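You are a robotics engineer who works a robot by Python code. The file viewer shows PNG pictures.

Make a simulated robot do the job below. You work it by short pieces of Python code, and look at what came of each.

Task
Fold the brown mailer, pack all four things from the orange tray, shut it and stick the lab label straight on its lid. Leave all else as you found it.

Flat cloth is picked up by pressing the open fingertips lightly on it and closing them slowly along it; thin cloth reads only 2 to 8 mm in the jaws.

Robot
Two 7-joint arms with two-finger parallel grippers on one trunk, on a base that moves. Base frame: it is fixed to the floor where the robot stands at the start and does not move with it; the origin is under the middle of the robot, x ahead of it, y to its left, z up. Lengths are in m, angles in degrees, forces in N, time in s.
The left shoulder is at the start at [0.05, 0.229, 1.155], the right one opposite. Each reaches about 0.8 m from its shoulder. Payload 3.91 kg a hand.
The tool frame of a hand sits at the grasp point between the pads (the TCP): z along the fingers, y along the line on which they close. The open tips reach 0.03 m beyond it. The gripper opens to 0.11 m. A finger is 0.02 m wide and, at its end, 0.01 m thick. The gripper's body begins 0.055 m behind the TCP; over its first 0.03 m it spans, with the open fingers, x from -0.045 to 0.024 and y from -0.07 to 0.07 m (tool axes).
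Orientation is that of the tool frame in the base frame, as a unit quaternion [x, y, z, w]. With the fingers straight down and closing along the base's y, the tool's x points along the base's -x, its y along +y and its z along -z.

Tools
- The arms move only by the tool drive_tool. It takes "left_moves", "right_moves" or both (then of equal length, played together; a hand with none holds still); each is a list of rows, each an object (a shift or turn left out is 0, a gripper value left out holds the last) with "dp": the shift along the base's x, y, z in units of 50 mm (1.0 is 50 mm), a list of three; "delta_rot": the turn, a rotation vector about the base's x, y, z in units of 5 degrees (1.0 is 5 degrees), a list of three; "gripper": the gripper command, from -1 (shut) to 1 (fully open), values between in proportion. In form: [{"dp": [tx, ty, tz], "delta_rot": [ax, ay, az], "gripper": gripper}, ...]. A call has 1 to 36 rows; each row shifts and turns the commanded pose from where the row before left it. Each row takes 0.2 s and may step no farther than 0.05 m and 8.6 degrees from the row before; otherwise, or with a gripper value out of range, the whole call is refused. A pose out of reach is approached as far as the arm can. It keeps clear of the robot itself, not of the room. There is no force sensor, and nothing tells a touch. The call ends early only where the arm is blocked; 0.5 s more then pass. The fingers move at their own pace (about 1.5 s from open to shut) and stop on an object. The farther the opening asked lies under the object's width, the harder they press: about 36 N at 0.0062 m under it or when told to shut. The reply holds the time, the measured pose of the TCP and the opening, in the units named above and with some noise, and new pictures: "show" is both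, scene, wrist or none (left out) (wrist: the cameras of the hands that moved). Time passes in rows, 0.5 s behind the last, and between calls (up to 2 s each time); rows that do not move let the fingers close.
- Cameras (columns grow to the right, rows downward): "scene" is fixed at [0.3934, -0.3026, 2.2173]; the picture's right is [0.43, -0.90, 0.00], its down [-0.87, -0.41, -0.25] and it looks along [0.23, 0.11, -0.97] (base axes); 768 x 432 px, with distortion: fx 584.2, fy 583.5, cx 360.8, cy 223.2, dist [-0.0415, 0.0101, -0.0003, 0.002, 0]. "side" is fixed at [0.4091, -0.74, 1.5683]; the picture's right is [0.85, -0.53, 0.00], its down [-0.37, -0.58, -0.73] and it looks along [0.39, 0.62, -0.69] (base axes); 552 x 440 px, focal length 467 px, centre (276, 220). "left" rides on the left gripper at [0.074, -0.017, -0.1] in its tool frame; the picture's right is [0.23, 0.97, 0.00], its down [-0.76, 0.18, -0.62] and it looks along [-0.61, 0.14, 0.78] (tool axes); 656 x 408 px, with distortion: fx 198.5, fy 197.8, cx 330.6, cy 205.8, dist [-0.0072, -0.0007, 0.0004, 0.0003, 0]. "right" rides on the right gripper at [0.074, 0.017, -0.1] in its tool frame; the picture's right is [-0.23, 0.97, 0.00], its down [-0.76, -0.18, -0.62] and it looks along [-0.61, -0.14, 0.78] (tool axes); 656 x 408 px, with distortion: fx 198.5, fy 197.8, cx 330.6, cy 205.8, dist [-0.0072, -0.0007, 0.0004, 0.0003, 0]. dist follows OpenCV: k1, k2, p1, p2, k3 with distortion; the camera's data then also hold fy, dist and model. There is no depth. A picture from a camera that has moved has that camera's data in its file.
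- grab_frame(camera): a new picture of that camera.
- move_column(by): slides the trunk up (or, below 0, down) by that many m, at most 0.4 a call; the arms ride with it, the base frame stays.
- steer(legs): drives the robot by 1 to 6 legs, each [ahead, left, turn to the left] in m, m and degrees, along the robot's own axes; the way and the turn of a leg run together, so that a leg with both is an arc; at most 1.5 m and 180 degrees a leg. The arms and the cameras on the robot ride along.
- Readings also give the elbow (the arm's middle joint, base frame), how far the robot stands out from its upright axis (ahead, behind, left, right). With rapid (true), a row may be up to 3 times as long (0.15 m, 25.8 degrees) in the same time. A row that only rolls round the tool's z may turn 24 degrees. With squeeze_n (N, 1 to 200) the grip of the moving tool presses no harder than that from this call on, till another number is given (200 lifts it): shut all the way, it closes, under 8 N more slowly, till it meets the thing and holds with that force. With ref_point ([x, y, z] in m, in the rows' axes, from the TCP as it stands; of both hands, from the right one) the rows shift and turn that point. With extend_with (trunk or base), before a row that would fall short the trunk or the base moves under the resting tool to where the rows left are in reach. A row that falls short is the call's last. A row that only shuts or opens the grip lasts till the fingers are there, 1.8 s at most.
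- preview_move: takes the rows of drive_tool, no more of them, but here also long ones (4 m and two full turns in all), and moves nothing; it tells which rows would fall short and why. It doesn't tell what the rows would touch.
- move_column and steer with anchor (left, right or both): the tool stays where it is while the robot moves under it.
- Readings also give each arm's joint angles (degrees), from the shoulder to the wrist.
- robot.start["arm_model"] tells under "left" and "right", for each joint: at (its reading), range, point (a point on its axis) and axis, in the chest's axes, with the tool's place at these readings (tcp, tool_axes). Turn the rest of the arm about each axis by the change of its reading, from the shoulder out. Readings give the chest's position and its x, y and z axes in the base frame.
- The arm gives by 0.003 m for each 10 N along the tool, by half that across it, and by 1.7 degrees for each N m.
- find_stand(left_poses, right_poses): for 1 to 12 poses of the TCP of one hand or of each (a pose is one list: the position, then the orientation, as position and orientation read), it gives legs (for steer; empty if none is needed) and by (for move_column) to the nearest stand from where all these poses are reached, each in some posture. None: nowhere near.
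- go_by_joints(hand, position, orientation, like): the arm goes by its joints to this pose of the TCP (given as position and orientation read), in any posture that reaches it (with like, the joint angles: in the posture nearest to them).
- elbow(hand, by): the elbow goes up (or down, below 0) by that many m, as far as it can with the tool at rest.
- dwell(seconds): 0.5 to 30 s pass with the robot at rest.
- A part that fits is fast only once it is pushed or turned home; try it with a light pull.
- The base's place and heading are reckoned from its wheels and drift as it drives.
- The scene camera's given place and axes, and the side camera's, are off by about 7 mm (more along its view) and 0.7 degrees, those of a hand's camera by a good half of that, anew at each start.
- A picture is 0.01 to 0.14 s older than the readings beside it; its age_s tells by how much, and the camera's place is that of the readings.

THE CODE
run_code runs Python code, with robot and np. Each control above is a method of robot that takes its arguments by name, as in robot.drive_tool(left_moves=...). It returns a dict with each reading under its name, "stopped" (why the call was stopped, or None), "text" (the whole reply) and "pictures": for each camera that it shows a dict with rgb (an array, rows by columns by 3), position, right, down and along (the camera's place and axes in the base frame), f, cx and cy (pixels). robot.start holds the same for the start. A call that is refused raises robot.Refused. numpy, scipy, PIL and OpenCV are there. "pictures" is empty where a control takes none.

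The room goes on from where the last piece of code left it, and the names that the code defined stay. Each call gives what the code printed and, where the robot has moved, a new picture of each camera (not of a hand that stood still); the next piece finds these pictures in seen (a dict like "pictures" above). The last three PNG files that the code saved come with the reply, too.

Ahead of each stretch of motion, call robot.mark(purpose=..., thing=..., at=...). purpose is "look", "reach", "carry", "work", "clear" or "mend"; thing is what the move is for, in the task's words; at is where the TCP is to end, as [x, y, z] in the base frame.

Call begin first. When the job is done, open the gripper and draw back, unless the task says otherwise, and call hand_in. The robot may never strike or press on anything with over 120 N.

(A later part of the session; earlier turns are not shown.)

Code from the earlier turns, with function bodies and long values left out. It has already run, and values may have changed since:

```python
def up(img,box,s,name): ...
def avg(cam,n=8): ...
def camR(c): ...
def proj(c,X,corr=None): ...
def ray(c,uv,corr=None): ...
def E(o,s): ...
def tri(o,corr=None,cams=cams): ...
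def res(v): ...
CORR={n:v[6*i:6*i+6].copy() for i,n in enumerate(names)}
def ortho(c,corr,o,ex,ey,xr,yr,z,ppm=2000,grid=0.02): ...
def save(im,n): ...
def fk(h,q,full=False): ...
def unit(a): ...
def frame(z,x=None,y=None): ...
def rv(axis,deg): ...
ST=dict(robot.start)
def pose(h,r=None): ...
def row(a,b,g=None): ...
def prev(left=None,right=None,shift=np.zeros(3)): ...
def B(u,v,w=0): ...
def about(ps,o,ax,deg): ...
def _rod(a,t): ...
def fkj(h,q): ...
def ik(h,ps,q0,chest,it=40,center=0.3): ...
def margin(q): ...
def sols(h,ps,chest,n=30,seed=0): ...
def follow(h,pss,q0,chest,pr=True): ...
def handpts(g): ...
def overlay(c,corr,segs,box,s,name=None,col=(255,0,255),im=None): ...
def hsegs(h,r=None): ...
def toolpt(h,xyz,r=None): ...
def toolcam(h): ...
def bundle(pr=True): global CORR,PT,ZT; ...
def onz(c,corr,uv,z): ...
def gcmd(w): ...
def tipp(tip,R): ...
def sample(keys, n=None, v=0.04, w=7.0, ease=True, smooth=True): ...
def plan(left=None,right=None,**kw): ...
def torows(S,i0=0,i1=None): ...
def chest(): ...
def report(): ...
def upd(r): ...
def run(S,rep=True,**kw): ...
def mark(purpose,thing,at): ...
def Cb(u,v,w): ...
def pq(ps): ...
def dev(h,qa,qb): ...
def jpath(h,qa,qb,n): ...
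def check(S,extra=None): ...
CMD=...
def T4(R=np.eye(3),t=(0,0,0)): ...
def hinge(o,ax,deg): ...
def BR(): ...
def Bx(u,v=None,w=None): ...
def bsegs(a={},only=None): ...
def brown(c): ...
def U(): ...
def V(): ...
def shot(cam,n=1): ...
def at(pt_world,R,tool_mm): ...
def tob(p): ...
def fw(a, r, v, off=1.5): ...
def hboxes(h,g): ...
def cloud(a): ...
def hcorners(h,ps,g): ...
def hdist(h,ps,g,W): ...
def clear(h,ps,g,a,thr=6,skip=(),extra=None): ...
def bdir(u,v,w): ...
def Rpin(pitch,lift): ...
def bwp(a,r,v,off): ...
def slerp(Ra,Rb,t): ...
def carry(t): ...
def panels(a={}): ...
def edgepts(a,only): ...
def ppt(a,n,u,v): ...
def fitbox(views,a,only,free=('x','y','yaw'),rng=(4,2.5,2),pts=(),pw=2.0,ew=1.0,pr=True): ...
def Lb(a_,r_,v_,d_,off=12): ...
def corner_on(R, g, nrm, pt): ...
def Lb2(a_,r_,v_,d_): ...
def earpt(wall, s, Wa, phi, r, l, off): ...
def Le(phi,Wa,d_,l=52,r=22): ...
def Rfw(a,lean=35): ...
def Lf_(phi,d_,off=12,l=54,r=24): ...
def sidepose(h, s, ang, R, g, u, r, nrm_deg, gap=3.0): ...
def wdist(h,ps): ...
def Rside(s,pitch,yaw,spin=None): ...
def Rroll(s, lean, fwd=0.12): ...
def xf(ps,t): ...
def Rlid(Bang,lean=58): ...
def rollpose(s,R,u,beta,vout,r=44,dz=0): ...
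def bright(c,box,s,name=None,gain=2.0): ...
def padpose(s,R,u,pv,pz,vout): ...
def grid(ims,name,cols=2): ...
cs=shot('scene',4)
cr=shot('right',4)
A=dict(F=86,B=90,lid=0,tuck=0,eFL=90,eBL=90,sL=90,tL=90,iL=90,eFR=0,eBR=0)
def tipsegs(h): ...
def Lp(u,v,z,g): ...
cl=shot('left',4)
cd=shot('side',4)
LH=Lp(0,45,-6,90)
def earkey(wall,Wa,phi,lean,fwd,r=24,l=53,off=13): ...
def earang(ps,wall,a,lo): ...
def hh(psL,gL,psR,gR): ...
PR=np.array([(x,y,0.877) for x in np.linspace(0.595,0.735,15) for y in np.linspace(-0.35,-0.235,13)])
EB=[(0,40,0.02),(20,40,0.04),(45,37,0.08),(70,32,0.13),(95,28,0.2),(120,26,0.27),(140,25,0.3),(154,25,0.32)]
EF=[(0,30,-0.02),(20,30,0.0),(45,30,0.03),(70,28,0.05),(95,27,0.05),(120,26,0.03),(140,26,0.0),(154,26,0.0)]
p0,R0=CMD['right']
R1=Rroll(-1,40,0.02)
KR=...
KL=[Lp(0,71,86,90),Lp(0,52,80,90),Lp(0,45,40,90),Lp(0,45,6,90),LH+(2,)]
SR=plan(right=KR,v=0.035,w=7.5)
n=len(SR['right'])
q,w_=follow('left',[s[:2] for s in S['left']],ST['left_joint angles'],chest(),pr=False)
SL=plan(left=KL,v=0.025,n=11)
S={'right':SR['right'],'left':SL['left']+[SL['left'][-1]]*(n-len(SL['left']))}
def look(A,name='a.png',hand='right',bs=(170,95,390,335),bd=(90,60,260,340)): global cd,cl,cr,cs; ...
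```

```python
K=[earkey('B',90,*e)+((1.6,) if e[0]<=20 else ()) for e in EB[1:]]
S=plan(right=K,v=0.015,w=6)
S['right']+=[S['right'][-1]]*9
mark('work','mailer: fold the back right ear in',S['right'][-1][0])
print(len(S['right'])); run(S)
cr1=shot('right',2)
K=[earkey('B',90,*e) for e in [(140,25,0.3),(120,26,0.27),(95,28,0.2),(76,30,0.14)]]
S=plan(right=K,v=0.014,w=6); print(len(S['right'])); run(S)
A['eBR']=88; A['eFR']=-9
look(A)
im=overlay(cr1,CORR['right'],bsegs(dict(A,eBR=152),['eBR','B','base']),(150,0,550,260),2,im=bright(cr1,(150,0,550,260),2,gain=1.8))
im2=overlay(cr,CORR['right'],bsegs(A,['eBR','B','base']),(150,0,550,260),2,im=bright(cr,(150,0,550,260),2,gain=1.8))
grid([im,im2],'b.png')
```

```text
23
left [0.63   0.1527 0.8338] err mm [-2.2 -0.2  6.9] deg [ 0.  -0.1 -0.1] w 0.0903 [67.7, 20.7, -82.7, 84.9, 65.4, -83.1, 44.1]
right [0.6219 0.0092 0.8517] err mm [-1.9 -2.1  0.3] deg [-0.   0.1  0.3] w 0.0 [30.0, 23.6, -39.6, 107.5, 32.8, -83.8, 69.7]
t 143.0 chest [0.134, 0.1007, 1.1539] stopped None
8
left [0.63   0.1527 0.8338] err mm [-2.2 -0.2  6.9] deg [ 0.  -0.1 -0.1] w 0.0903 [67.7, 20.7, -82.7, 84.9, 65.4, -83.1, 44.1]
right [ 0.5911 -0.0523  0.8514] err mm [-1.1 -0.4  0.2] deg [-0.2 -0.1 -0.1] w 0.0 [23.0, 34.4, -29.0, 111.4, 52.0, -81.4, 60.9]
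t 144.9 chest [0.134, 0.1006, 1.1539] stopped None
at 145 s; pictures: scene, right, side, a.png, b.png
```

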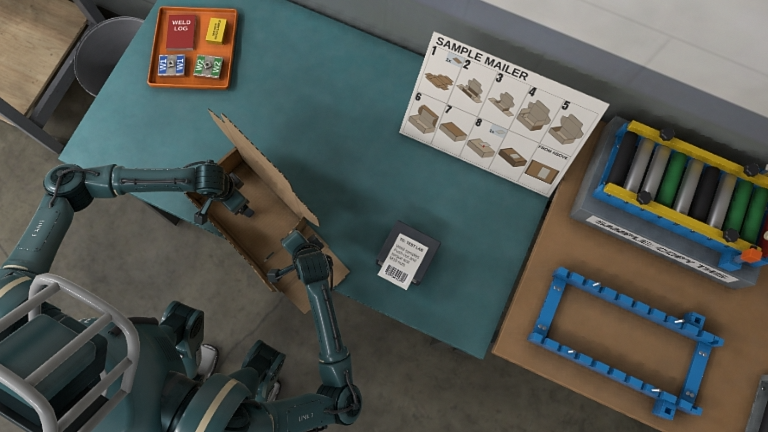

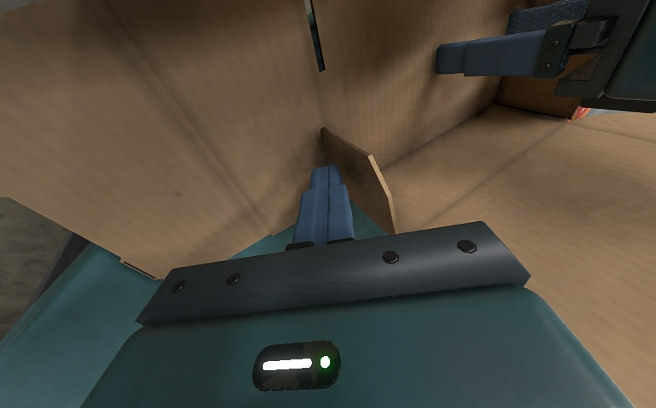

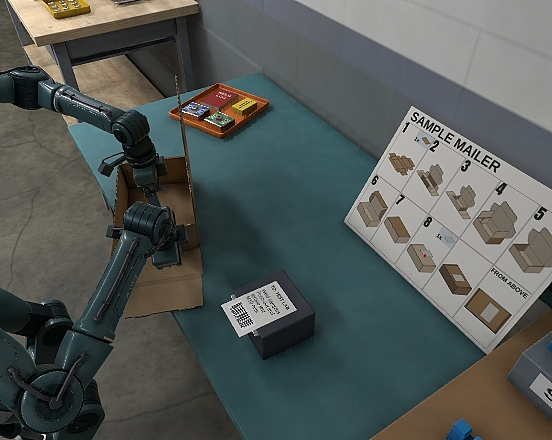

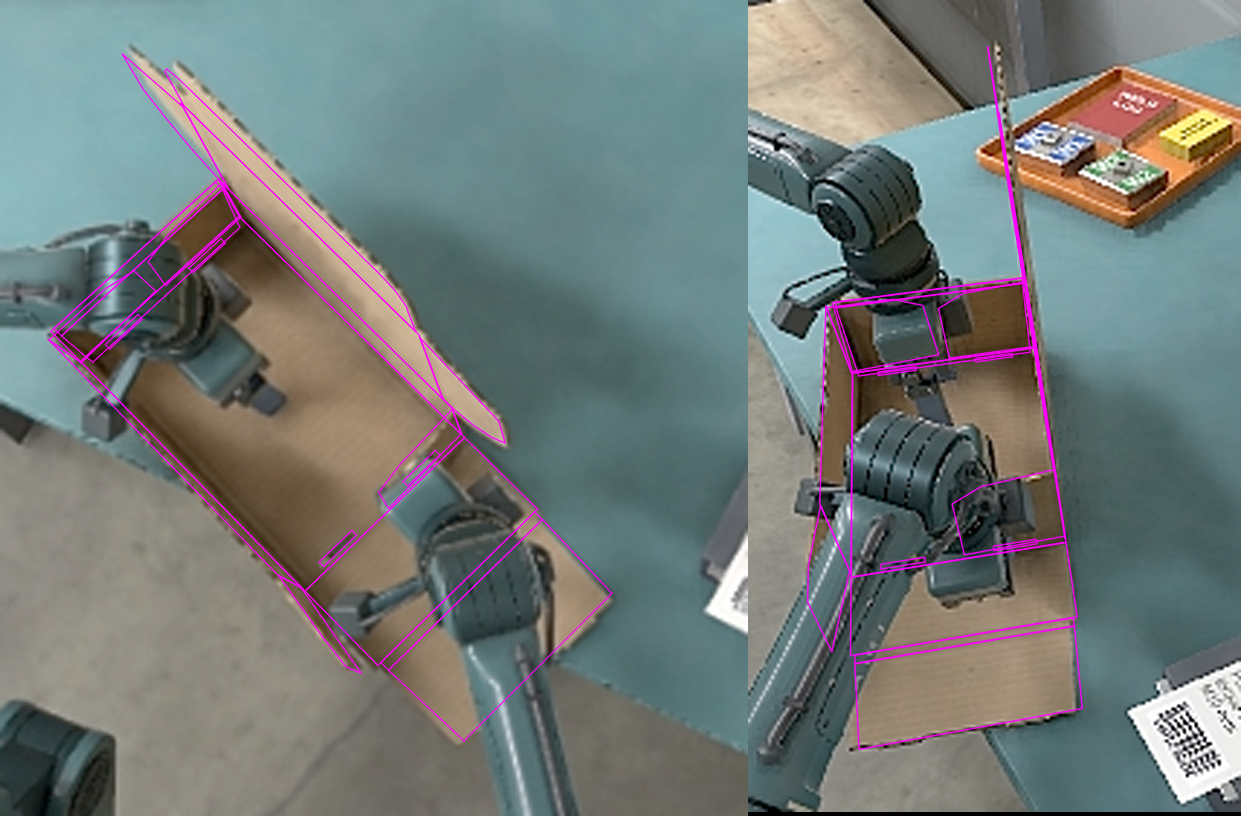

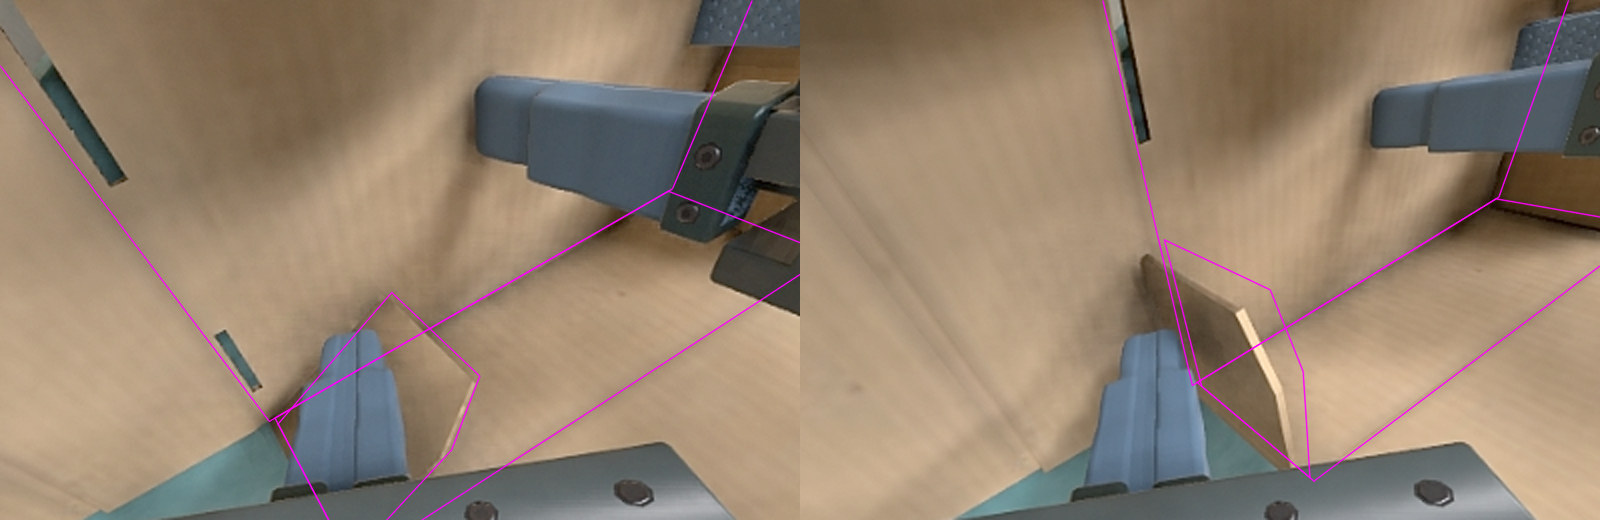

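```python
e2=E((150,0),2)
for nm,uv,z in [('tip bottom',(1146-800,257),3),('tip top',(1243-800,312),58),('knee',(1279-800,388),70),('slot end',(1145-800,142),0)]:
    p=tob(onz(cr,CORR['right'],e2(*uv),0.803+z/1000)); print(nm,p.round(1),np.degrees(np.arctan2(81-p[0],-121-p[1])).round(1))
for nm,uv,z in [('slot end F',(118,182),0),('slot B a',(222,333),0),('slot B b',(257,388),0)]:
    print(nm,tob(onz(cr1,CORR['right'],e2(*uv),0.803)).round(1))
im=bright(cr,(280,100,420,250),6,gain=2.0)
im=overlay(cr,CORR['right'],bsegs(dict(A,eBR=81),['eBR']),(280,100,420,250),6,im=im)
save(im,'a.png'); print(earang(pose('right'),'B',A,80))
```

```text
tip bottom [   7.2 -132.1    3. ] 81.5
tip top [   6.8 -132.6   58. ] 81.1
knee [  28.6 -131.3   70. ] 78.9
slot end [ -26.  -120.8    0. ] 90.1
slot end F [ -26.5 -118.1    0. ]
slot B a [  26.4 -118.5    0. ]
slot B b [  58.4 -119.7    0. ]
(np.float64(74.5), 'tip')
at 145 s; pictures: a.png
```

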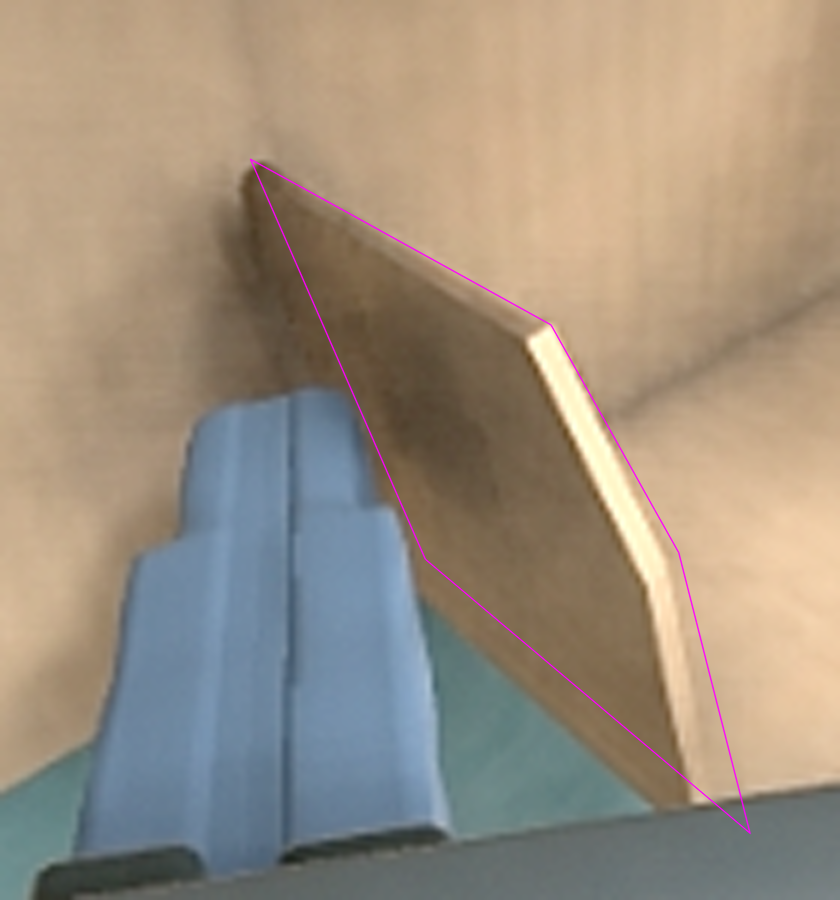

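```python
A['eBR']=82
K0=[tipp(Bx(-25,-198,28),Rroll(-1,30,0.06))+(-1,),tipp(Bx(-88,-224,28),Rroll(-1,30,0.0))+(-1,),tipp(Bx(-118,-208,25),Rroll(-1,30,-0.04))+(-1,),earkey('F',86,-22,30,-0.05)]
S0_=plan(right=K0,v=0.024,w=6)
for b_ in S0_['right']: print(tob(b_[0]+0.03*b_[1][:,2]).round(0),clear('right',b_[:2],0,A,thr=12),'%.2f'%wdist('right',b_))
q,w_=follow('right',[s[:2] for s in S0_['right']],ST['right_joint angles'],chest(),pr=False); print(q.round(),w_)
```

```text
[  28. -153.   23.] [] 0.37
[  17. -166.   25.] [] 0.36
[   1. -181.   27.] [] 0.35
[ -17. -194.   28.] [] 0.33
[ -36. -203.   28.] [] 0.32
[ -58. -212.   28.] [] 0.30
[ -78. -221.   28.] [] 0.28
[ -97. -223.   28.] [] 0.27
[-117. -209.   25.] [] 0.26
[-121. -191.   23.] ['finger/eFR 11'] 0.27
[-118. -174.   21.] ['finger/eFR 7'] 0.28
[-115. -165.   20.] ['tip/eFR 11', 'finger/eFR 3'] 0.28
[ 31.  57. -58. 132.  62. -64.  83.] (np.float64(7.6804382257312795), np.float64(2.0229729399424243e-15))
at 145 s; pictures: none, as the robot has not moved
```

```python
mark('reach','mailer: front right ear',S0_['right'][-1][0])
run(S0_,rep=False)
K=[earkey('F',86,*e)+((1.5,) if e[0]<=20 else ()) for e in EF]
S=plan(right=K,v=0.017,w=6)
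S['right']+=[S['right'][-1]]*10
mark('work','mailer: fold the front right ear in',S['right'][-1][0])
print(len(S['right'])); run(S)
K=[earkey('F',86,*e) for e in [(140,26,0.0),(120,26,0.03),(95,27,0.05),(76,29,0.06)]]
S=plan(right=K,v=0.010,w=6); print(len(S['right'])); run(S)
A['eFR']=82
look(A)
im2=overlay(cr,CORR['right'],bsegs(A,['eBR','eFR','F','B','base']),(150,0,550,260),3,im=bright(cr,(150,0,550,260),3,gain=1.8)); save(im2,'b.png')
```

```text
23
left [0.6303 0.1525 0.8338] err mm [-1.9 -0.4  6.9] deg [ 0.  -0.1  0. ] w 0.0902 [67.7, 20.7, -82.7, 84.9, 65.3, -83.1, 44.3]
right [0.5414 0.0375 0.8556] err mm [-2.2 -1.4  0.8] deg [-0.2 -0.1 -0. ] w 0.0 [27.2, 24.1, -39.1, 114.6, 47.9, -92.3, 72.7]
t 152.4 chest [0.1341, 0.1006, 1.1539] stopped None
10
left [0.6303 0.1525 0.8338] err mm [-1.9 -0.4  6.9] deg [ 0.  -0.2  0. ] w 0.0902 [68.2, 20.8, -83.8, 84.8, 65.8, -82.2, 44.5]
right [ 0.5306 -0.0294  0.8553] err mm [-0.6  0.3  0.3] deg [-0.2 -0.1  0.2] w 0.0 [18.5, 35.7, -30.4, 121.3, 52.7, -85.6, 67.0]
t 154.9 chest [0.1349, 0.101, 1.1562] stopped None
at 155 s; pictures: scene, right, side, a.png, b.png
```

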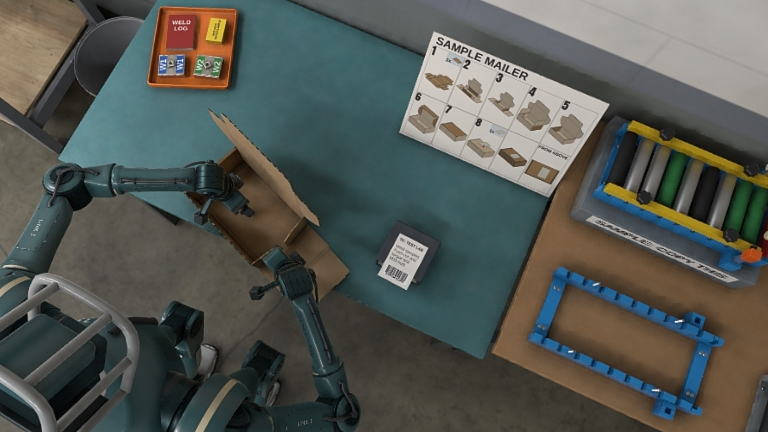

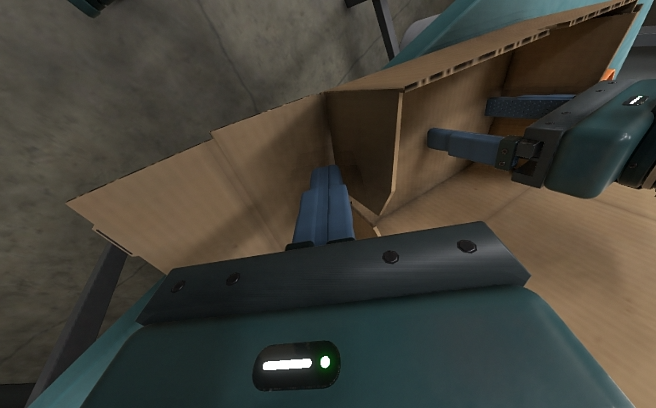

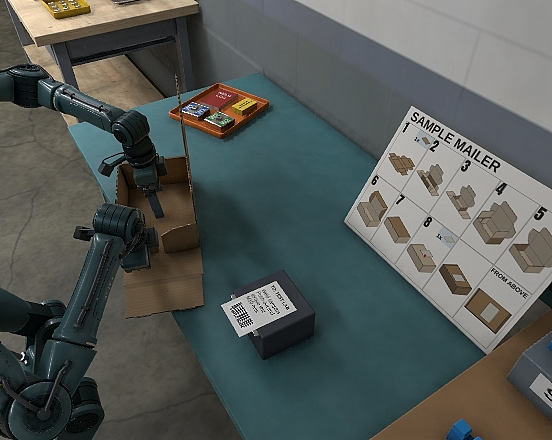

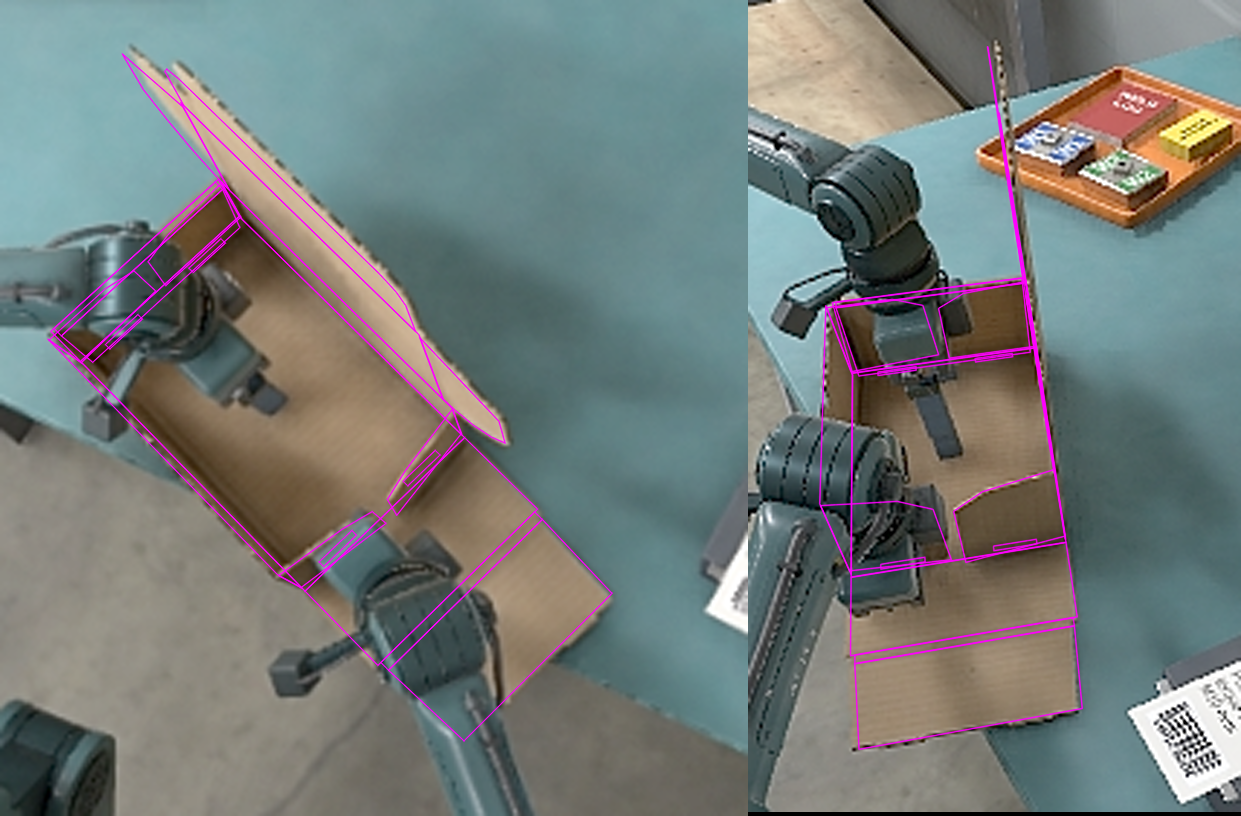

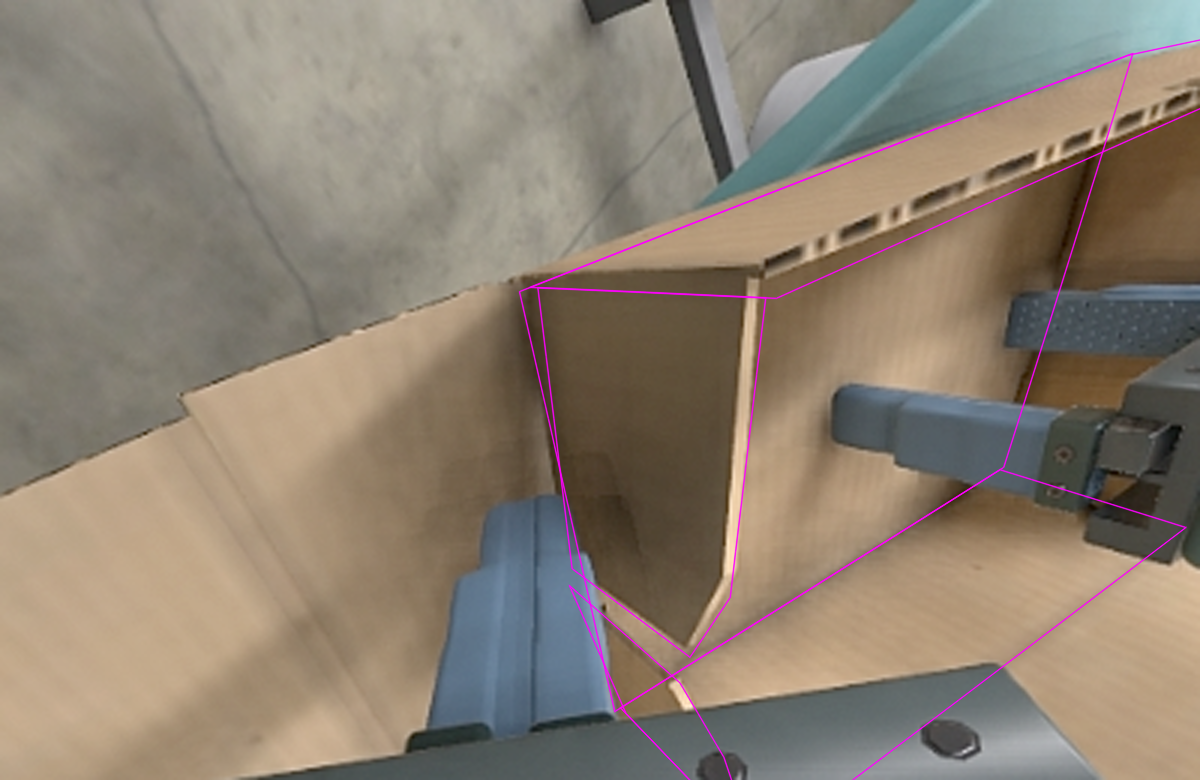

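```python
A['F']=85
def sideA(s,t,i=0): 
    e=82 if s<40 else (86 if s<60 else 90)
    return dict(A,sR=s,tR=t,iR=i,eFR=e,eBR=e)
RK=[(0,0,62,-50,254,0),(15,0,62,-50,254,0),(35,0,55,-48,254,0),(55,0,42,-44,254,0),(75,0,26,-36,255,.03),(90,0,12,-30,256,.06),(91,20,3,-26,256,.07),(91,42,0,-22,256,.07),(91,60,0,-18,256,.07)]
KK=[]
for s,t,le,u,r,g in RK:
    R=Rroll(-1,le,0.1); a=sideA(s,t); ps,wh,off=sidepose('right',-1,a,R,g,u,r,s+t,gap=2.0 if s>0 else 6)
    KK.append(ps+(gcmd(g),))
    print((s,t),wh,off,tob(ps[0]+0.03*R[:,2]).round(0),clear('right',ps,g,a,thr=10,extra={'printer':PR}),hh(LH,0.09,ps,g),'%.2f'%wdist('right',ps))
R=Rroll(-1,0,0.1)
for be,vo in((0,136),(15,130),(30,127),(48,126.5)):
    k=rollpose(-1,R,-12,be,vo); g=(k[2]+1)*0.055; a=sideA(90,90,be); print(be,tob(k[0]+0.03*R[:,2]).round(0),round(g*1000),clear('right',k[:2],g,a,thr=10),hh(LH,0.09,k,g))
K0=[tipp(Bx(-44,-240,30),Rroll(-1,44,0.08))+(-1,),tipp(Bx(-50,-300,18),Rroll(-1,58,0.1))+(-1,),tipp(Bx(-50,-304,-18),Rroll(-1,62,0.1))+(-1,),tipp(Bx(-50,-278,-26),Rroll(-1,62,0.1))+(-1,),KK[0]]
S0_=plan(right=K0,v=0.03,w=7)
for b_ in S0_['right']: print(tob(b_[0]+0.03*b_[1][:,2]).round(0),clear('right',b_[:2],0,A,thr=12,extra={'printer':PR}),'%.2f'%wdist('right',b_))
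q,w_=follow('right',[s[:2] for s in S0_['right'][::3]+KK],ST['right_joint angles'],chest(),pr=True)
```

```text
(0, 0) finger 34.0 [ -50. -256.  -38.] ['finger/iR 6'] ('tip', 243) 0.39
(15, 0) finger 19.0 [ -50. -257.   11.] ['tip/iR 10', 'finger/iR 2'] ('tip', 239) 0.36
(35, 0) finger 12.0 [ -48. -240.   61.] ['tip/iR 7', 'finger/iR 2'] ('tip', 221) 0.31
(55, 0) finger 9.0 [ -44. -210.   98.] ['tip/iR 4', 'finger/iR 2'] ('tip', 190) 0.28
(75, 0) finger 8.0 [ -36. -184.  116.] ['tip/iR 3', 'finger/iR 2'] ('tip', 149) 0.29
(90, 0) finger 7.5 [ -30. -166.  125.] ['tip/iR 2', 'finger/iR 2'] ('tip', 114) 0.32
(91, 20) tip 6.0 [ -26. -148.  128.] ['tip/iR 2', 'finger/iR 5'] ('finger', 89) 0.35
(91, 42) tip 5.5 [ -22. -129.  121.] ['tip/iR 2'] ('finger', 67) 0.37
(91, 60) tip 5.0 [ -18. -117.  108.] ['tip/iR 2'] ('finger', 55) 0.39
0 [ -12. -104.   77.] 64 ['tip/iR -1'] ('body', 42)
15 [ -12. -102.   66.] 57 ['tip/eFR 9', 'tip/sR 6', 'finger/sR 9', 'tip/tR 6', 'finger/tR 9', 'tip/iR 0'] ('body', 35)
30 [ -12. -102.   55.] 50 ['tip/eFR 6', 'finger/eFR 6', 'tip/eBR 9', 'tip/sR 3', 'finger/sR 3', 'tip/tR 3', 'finger/tR 3', 'tip/iR 1'] ('body', 33)
48 [ -12. -106.   44.] 41 ['tip/eFR 5', 'finger/eFR 5', 'tip/eBR 9', 'tip/sR 2', 'finger/sR 2', 'finger/tR 2', 'tip/iR 1'] ('body', 37)
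[ -35. -156.   26.] [] 0.33
[ -37. -176.   27.] [] 0.32
[ -40. -202.   28.] [] 0.31
[ -43. -228.   29.] [] 0.31
[ -46. -255.   30.] [] 0.32
[ -49. -285.   26.] [] 0.34
[ -50. -301.   16.] [] 0.36
[ -50. -304.  -13.] [] 0.39
[ -50. -284.  -24.] ['tip/iR 12', 'finger/iR 10'] 0.39
[ -50. -265.  -33.] ['finger/iR 5'] 0.39
[ -50. -256.  -38.] ['finger/iR 6'] 0.39
   [ 22.  45. -37. 122.  58. -76.  71.] err 0.000 m 22 [ 0.28 -0.34  0.95]
   [  1.  67. -24. 126.  77. -48.  56.] err 0.000 m 18 [ 0.2  -0.41  1.03]
   [-37.  60.   9. 115. 114. -45.   8.] err 0.000 m 29 [ 0.11 -0.4   1.02]
   [-25.  46.  -1. 108. 106. -49.   4.] err 0.000 m 36 [ 0.11 -0.35  0.95]
   [-23.  41.   1. 107. 100. -53.   6.] err 0.000 m 37 [ 0.11 -0.33  0.93]
   [-25.  41.   8. 115.  98. -57.  15.] err 0.000 m 29 [ 0.1  -0.33  0.94]
   [-21.  49.   7. 126.  88. -57.  36.] err 0.000 m 18 [ 0.13 -0.36  0.96]
   [  4.  61. -14. 133.  76. -63.  65.] err 0.000 m 11 [ 0.22 -0.4   1.  ]
   [ 43.  57. -45. 131.  71. -81.  83.] err 0.000 m 13 [ 0.32 -0.38  1.03]
   [ 72.  49. -72. 124.  76. -88.  93.] err 0.000 m 20 [ 0.39 -0.35  1.09]
   [ 89.  40. -90. 117.  83. -88.  97.] err 0.000 m 27 [ 0.43 -0.31  1.15]
   [ 93.  34. -96. 112.  85. -86.  98.] err 0.000 m 29 [ 0.45 -0.29  1.17]
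   [ 92.  32. -98. 109.  84. -84.  98.] err 0.000 m 31 [ 0.46 -0.27  1.16]
at 155 s; pictures: none, as the robot has not moved
```

```python
K0=[tipp(Bx(-44,-240,30),Rroll(-1,44,0.08))+(-1,),tipp(Bx(-50,-300,18),Rroll(-1,58,0.1))+(-1,),tipp(Bx(-50,-304,-18),Rroll(-1,62,0.1))+(-1,),tipp(Bx(-50,-280,-32),Rroll(-1,62,0.1))+(-1,),KK[0]]
S0_=plan(right=K0,v=0.028,w=7)
mark('reach','mailer: right side flap',S0_['right'][-1][0])
run(S0_,rep=False)
S=plan(right=[KK[1]+(1.8,),KK[2]+(1.4,)]+KK[3:5],v=0.022,w=5.5); print(len(S['right']))
mark('work','mailer: raise the right side wall',KK[5][0])
run(S)
look(sideA(75,0))
```

```text
16
left [0.6303 0.1525 0.8338] err mm [-1.9 -0.4  6.9] deg [ 0.  -0.2  0. ] w 0.0902 [68.3, 20.8, -83.8, 84.9, 65.9, -82.3, 44.6]
right [ 0.5149 -0.0643  0.9461] err mm [-1.8 -1.9  0.6] deg [-0.3 -0.3  0.2] w 0.0297 [30.7, 46.7, -29.3, 131.5, 66.0, -93.2, 78.0]
t 161.1 chest [0.1347, 0.1008, 1.1556] stopped None
at 161 s; pictures: scene, right, side, a.png
```

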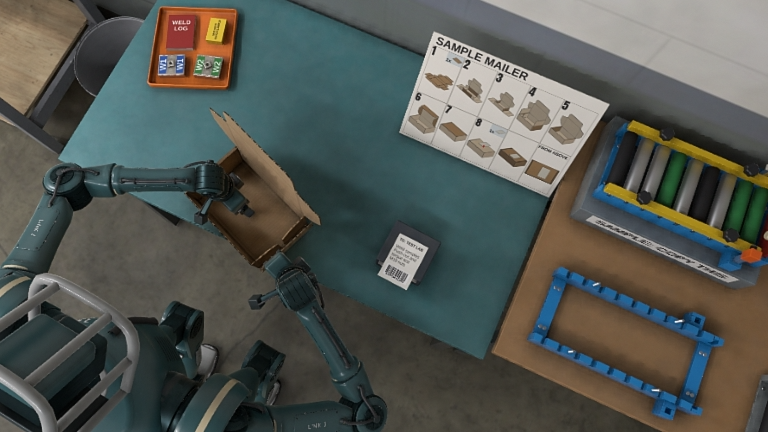

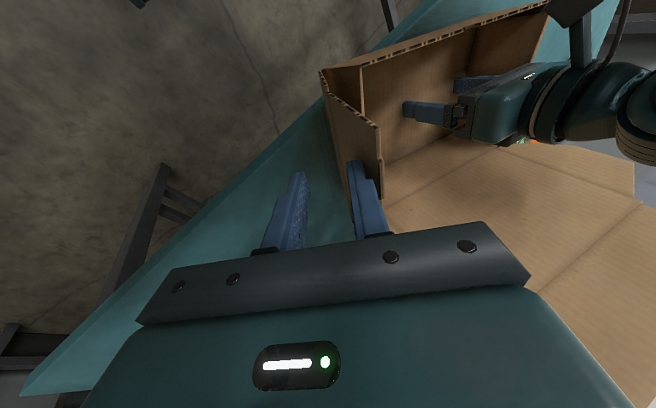

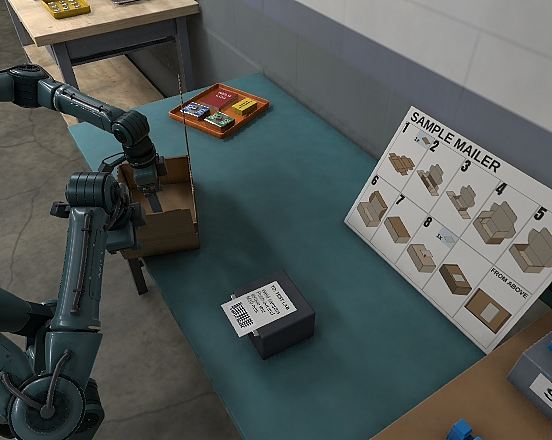

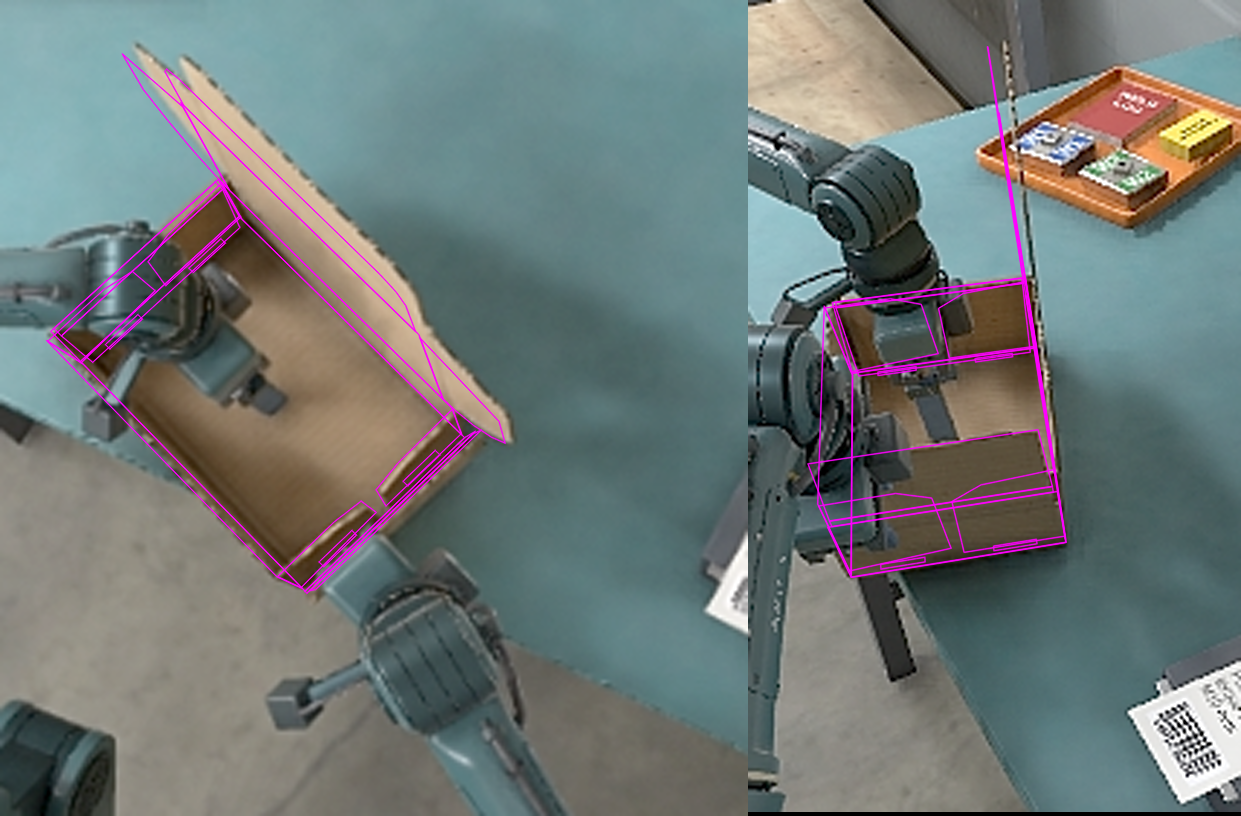

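```python
A['B']=88.5
R=Rroll(-1,0,0.1)
S=plan(right=[KK[5],KK[6]+(1.5,),KK[7]+(1.3,),KK[8]+(1.2,),rollpose(-1,R,-13,-8,138)+(1.2,)],v=0.016,w=5); print(len(S['right']))
mark('work','mailer: roll the right wall over the ears',S['right'][-1][0])
run(S)
A2=sideA(90,82,0); look(A2)
im2=overlay(cr,CORR['right'],bsegs(A2,['sR','tR','iR','F','B']),(200,0,520,260),3.5,im=bright(cr,(200,0,520,260),3.5,gain=1.8)); save(im2,'b.png')
```

```text
13
left [0.6303 0.1525 0.8338] err mm [-1.9 -0.4  6.9] deg [ 0.  -0.2  0. ] w 0.0902 [68.4, 20.8, -83.7, 84.9, 65.9, -82.3, 44.6]
right [0.5668 0.0148 0.9167] err mm [-2.4 -1.   0.7] deg [-0.1  0.   0.5] w 0.066 [69.3, 28.0, -74.5, 106.2, 68.2, -100.4, 92.3]
t 164.0 chest [0.1343, 0.1014, 1.1535] stopped None
at 164 s; pictures: scene, right, side, a.png, b.png
```

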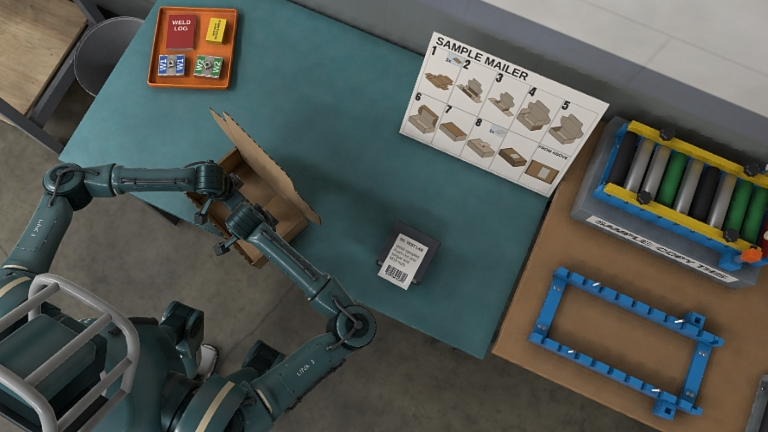

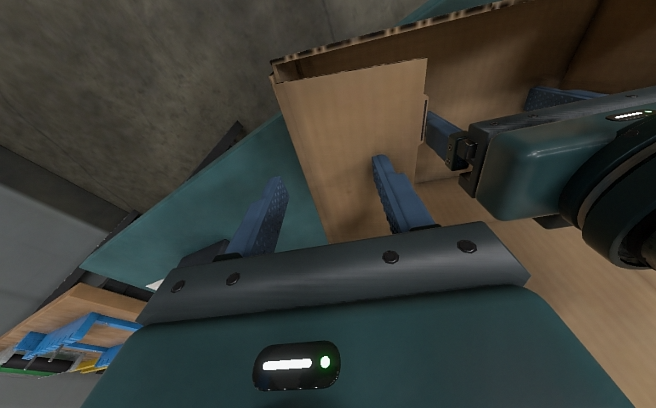

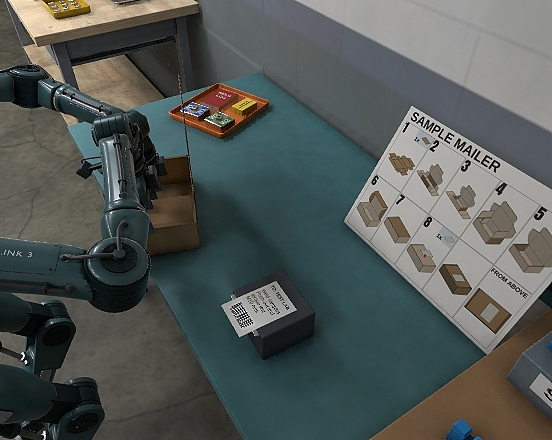

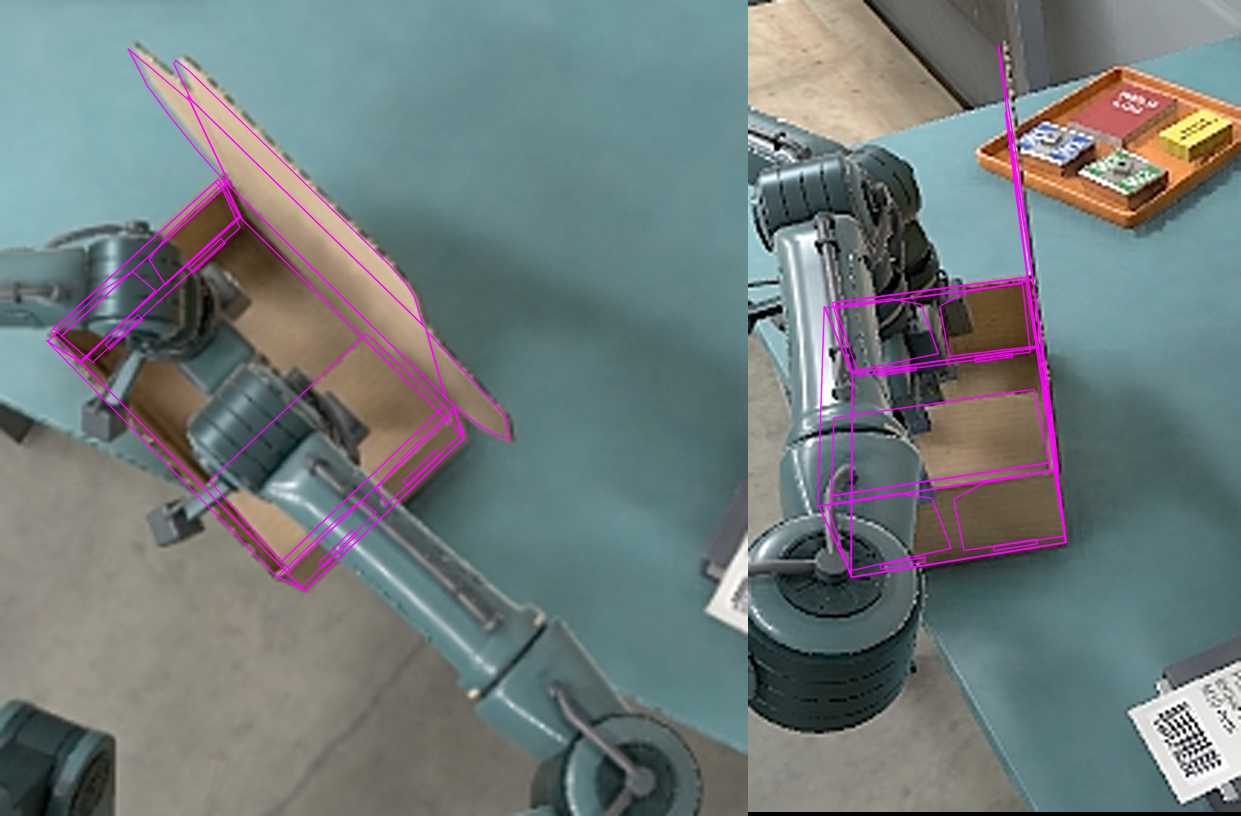

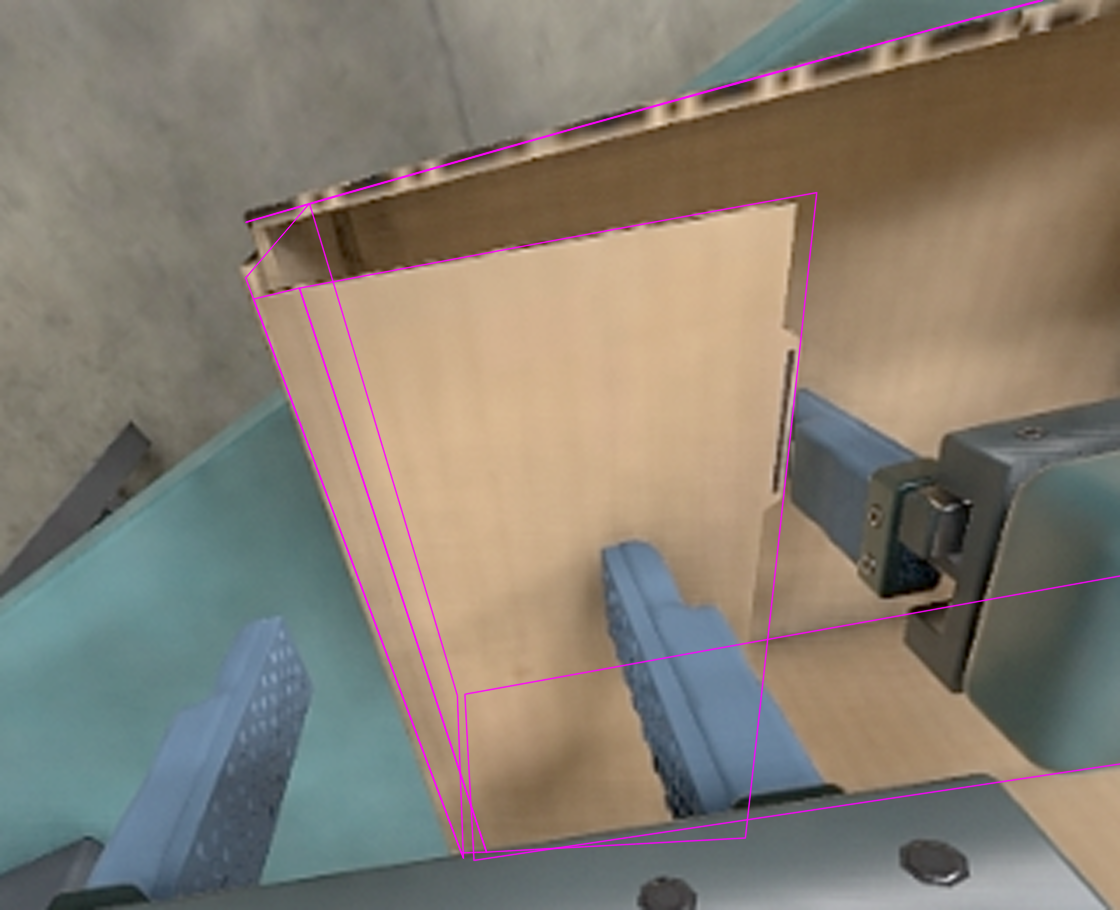

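```python
def rowsof(keys): return [(k[0],k[1],k[2]) for k in keys]
P1=[(74,80,132),(74,76.5,132),(73.5,72.5,131.5),(73,68,131),(72,63,130),(71.5,56,129.5),(71.5,48,129.5),(71.5,40,129.5),(71.5,33,129.5),(76,26,129.5),(81,20.5,129),(87,16,129),(93,12.5,129),(99,11,129),(104,11,129),(108.5,11.5,129)]
S={'right':[padpose(-1,R,-13+i*0.45,*p) for i,p in enumerate(P1)]}
mark('work','mailer: fold the right inner wall down',S['right'][-1][0])
run(S)
A2=sideA(90,90,84); look(A2)
im2=overlay(cr,CORR['right'],bsegs(A2,['sR','tR','iR','slotR1','slotR-1']),(200,0,520,260),3,im=bright(cr,(200,0,520,260),3,gain=2.2))
im1=bright(cl,(0,0,260,260),3,gain=2.4); grid([im2,im1],'b.png')
print(tob(pose('right')[0]+0.03*pose('right')[1][:,2]))
```

```text
left [0.6304 0.1523 0.8338] err mm [-1.8 -0.6  6.9] deg [-0.1 -0.3  0.2] w 0.0902 [68.3, 20.8, -83.7, 84.9, 65.8, -82.3, 44.7]
right [0.5692 0.0028 0.8485] err mm [-1.8  1.9  4.1] deg [ 1.6 -0.5 -0.1] w 0.0222 [62.1, 30.7, -77.7, 103.9, 60.8, -91.4, 89.4]
t 167.5 chest [0.1342, 0.1019, 1.1535] stopped None
[  -8.59955184 -116.68228748   15.65809005]
at 168 s; pictures: scene, right, side, a.png, b.png
```

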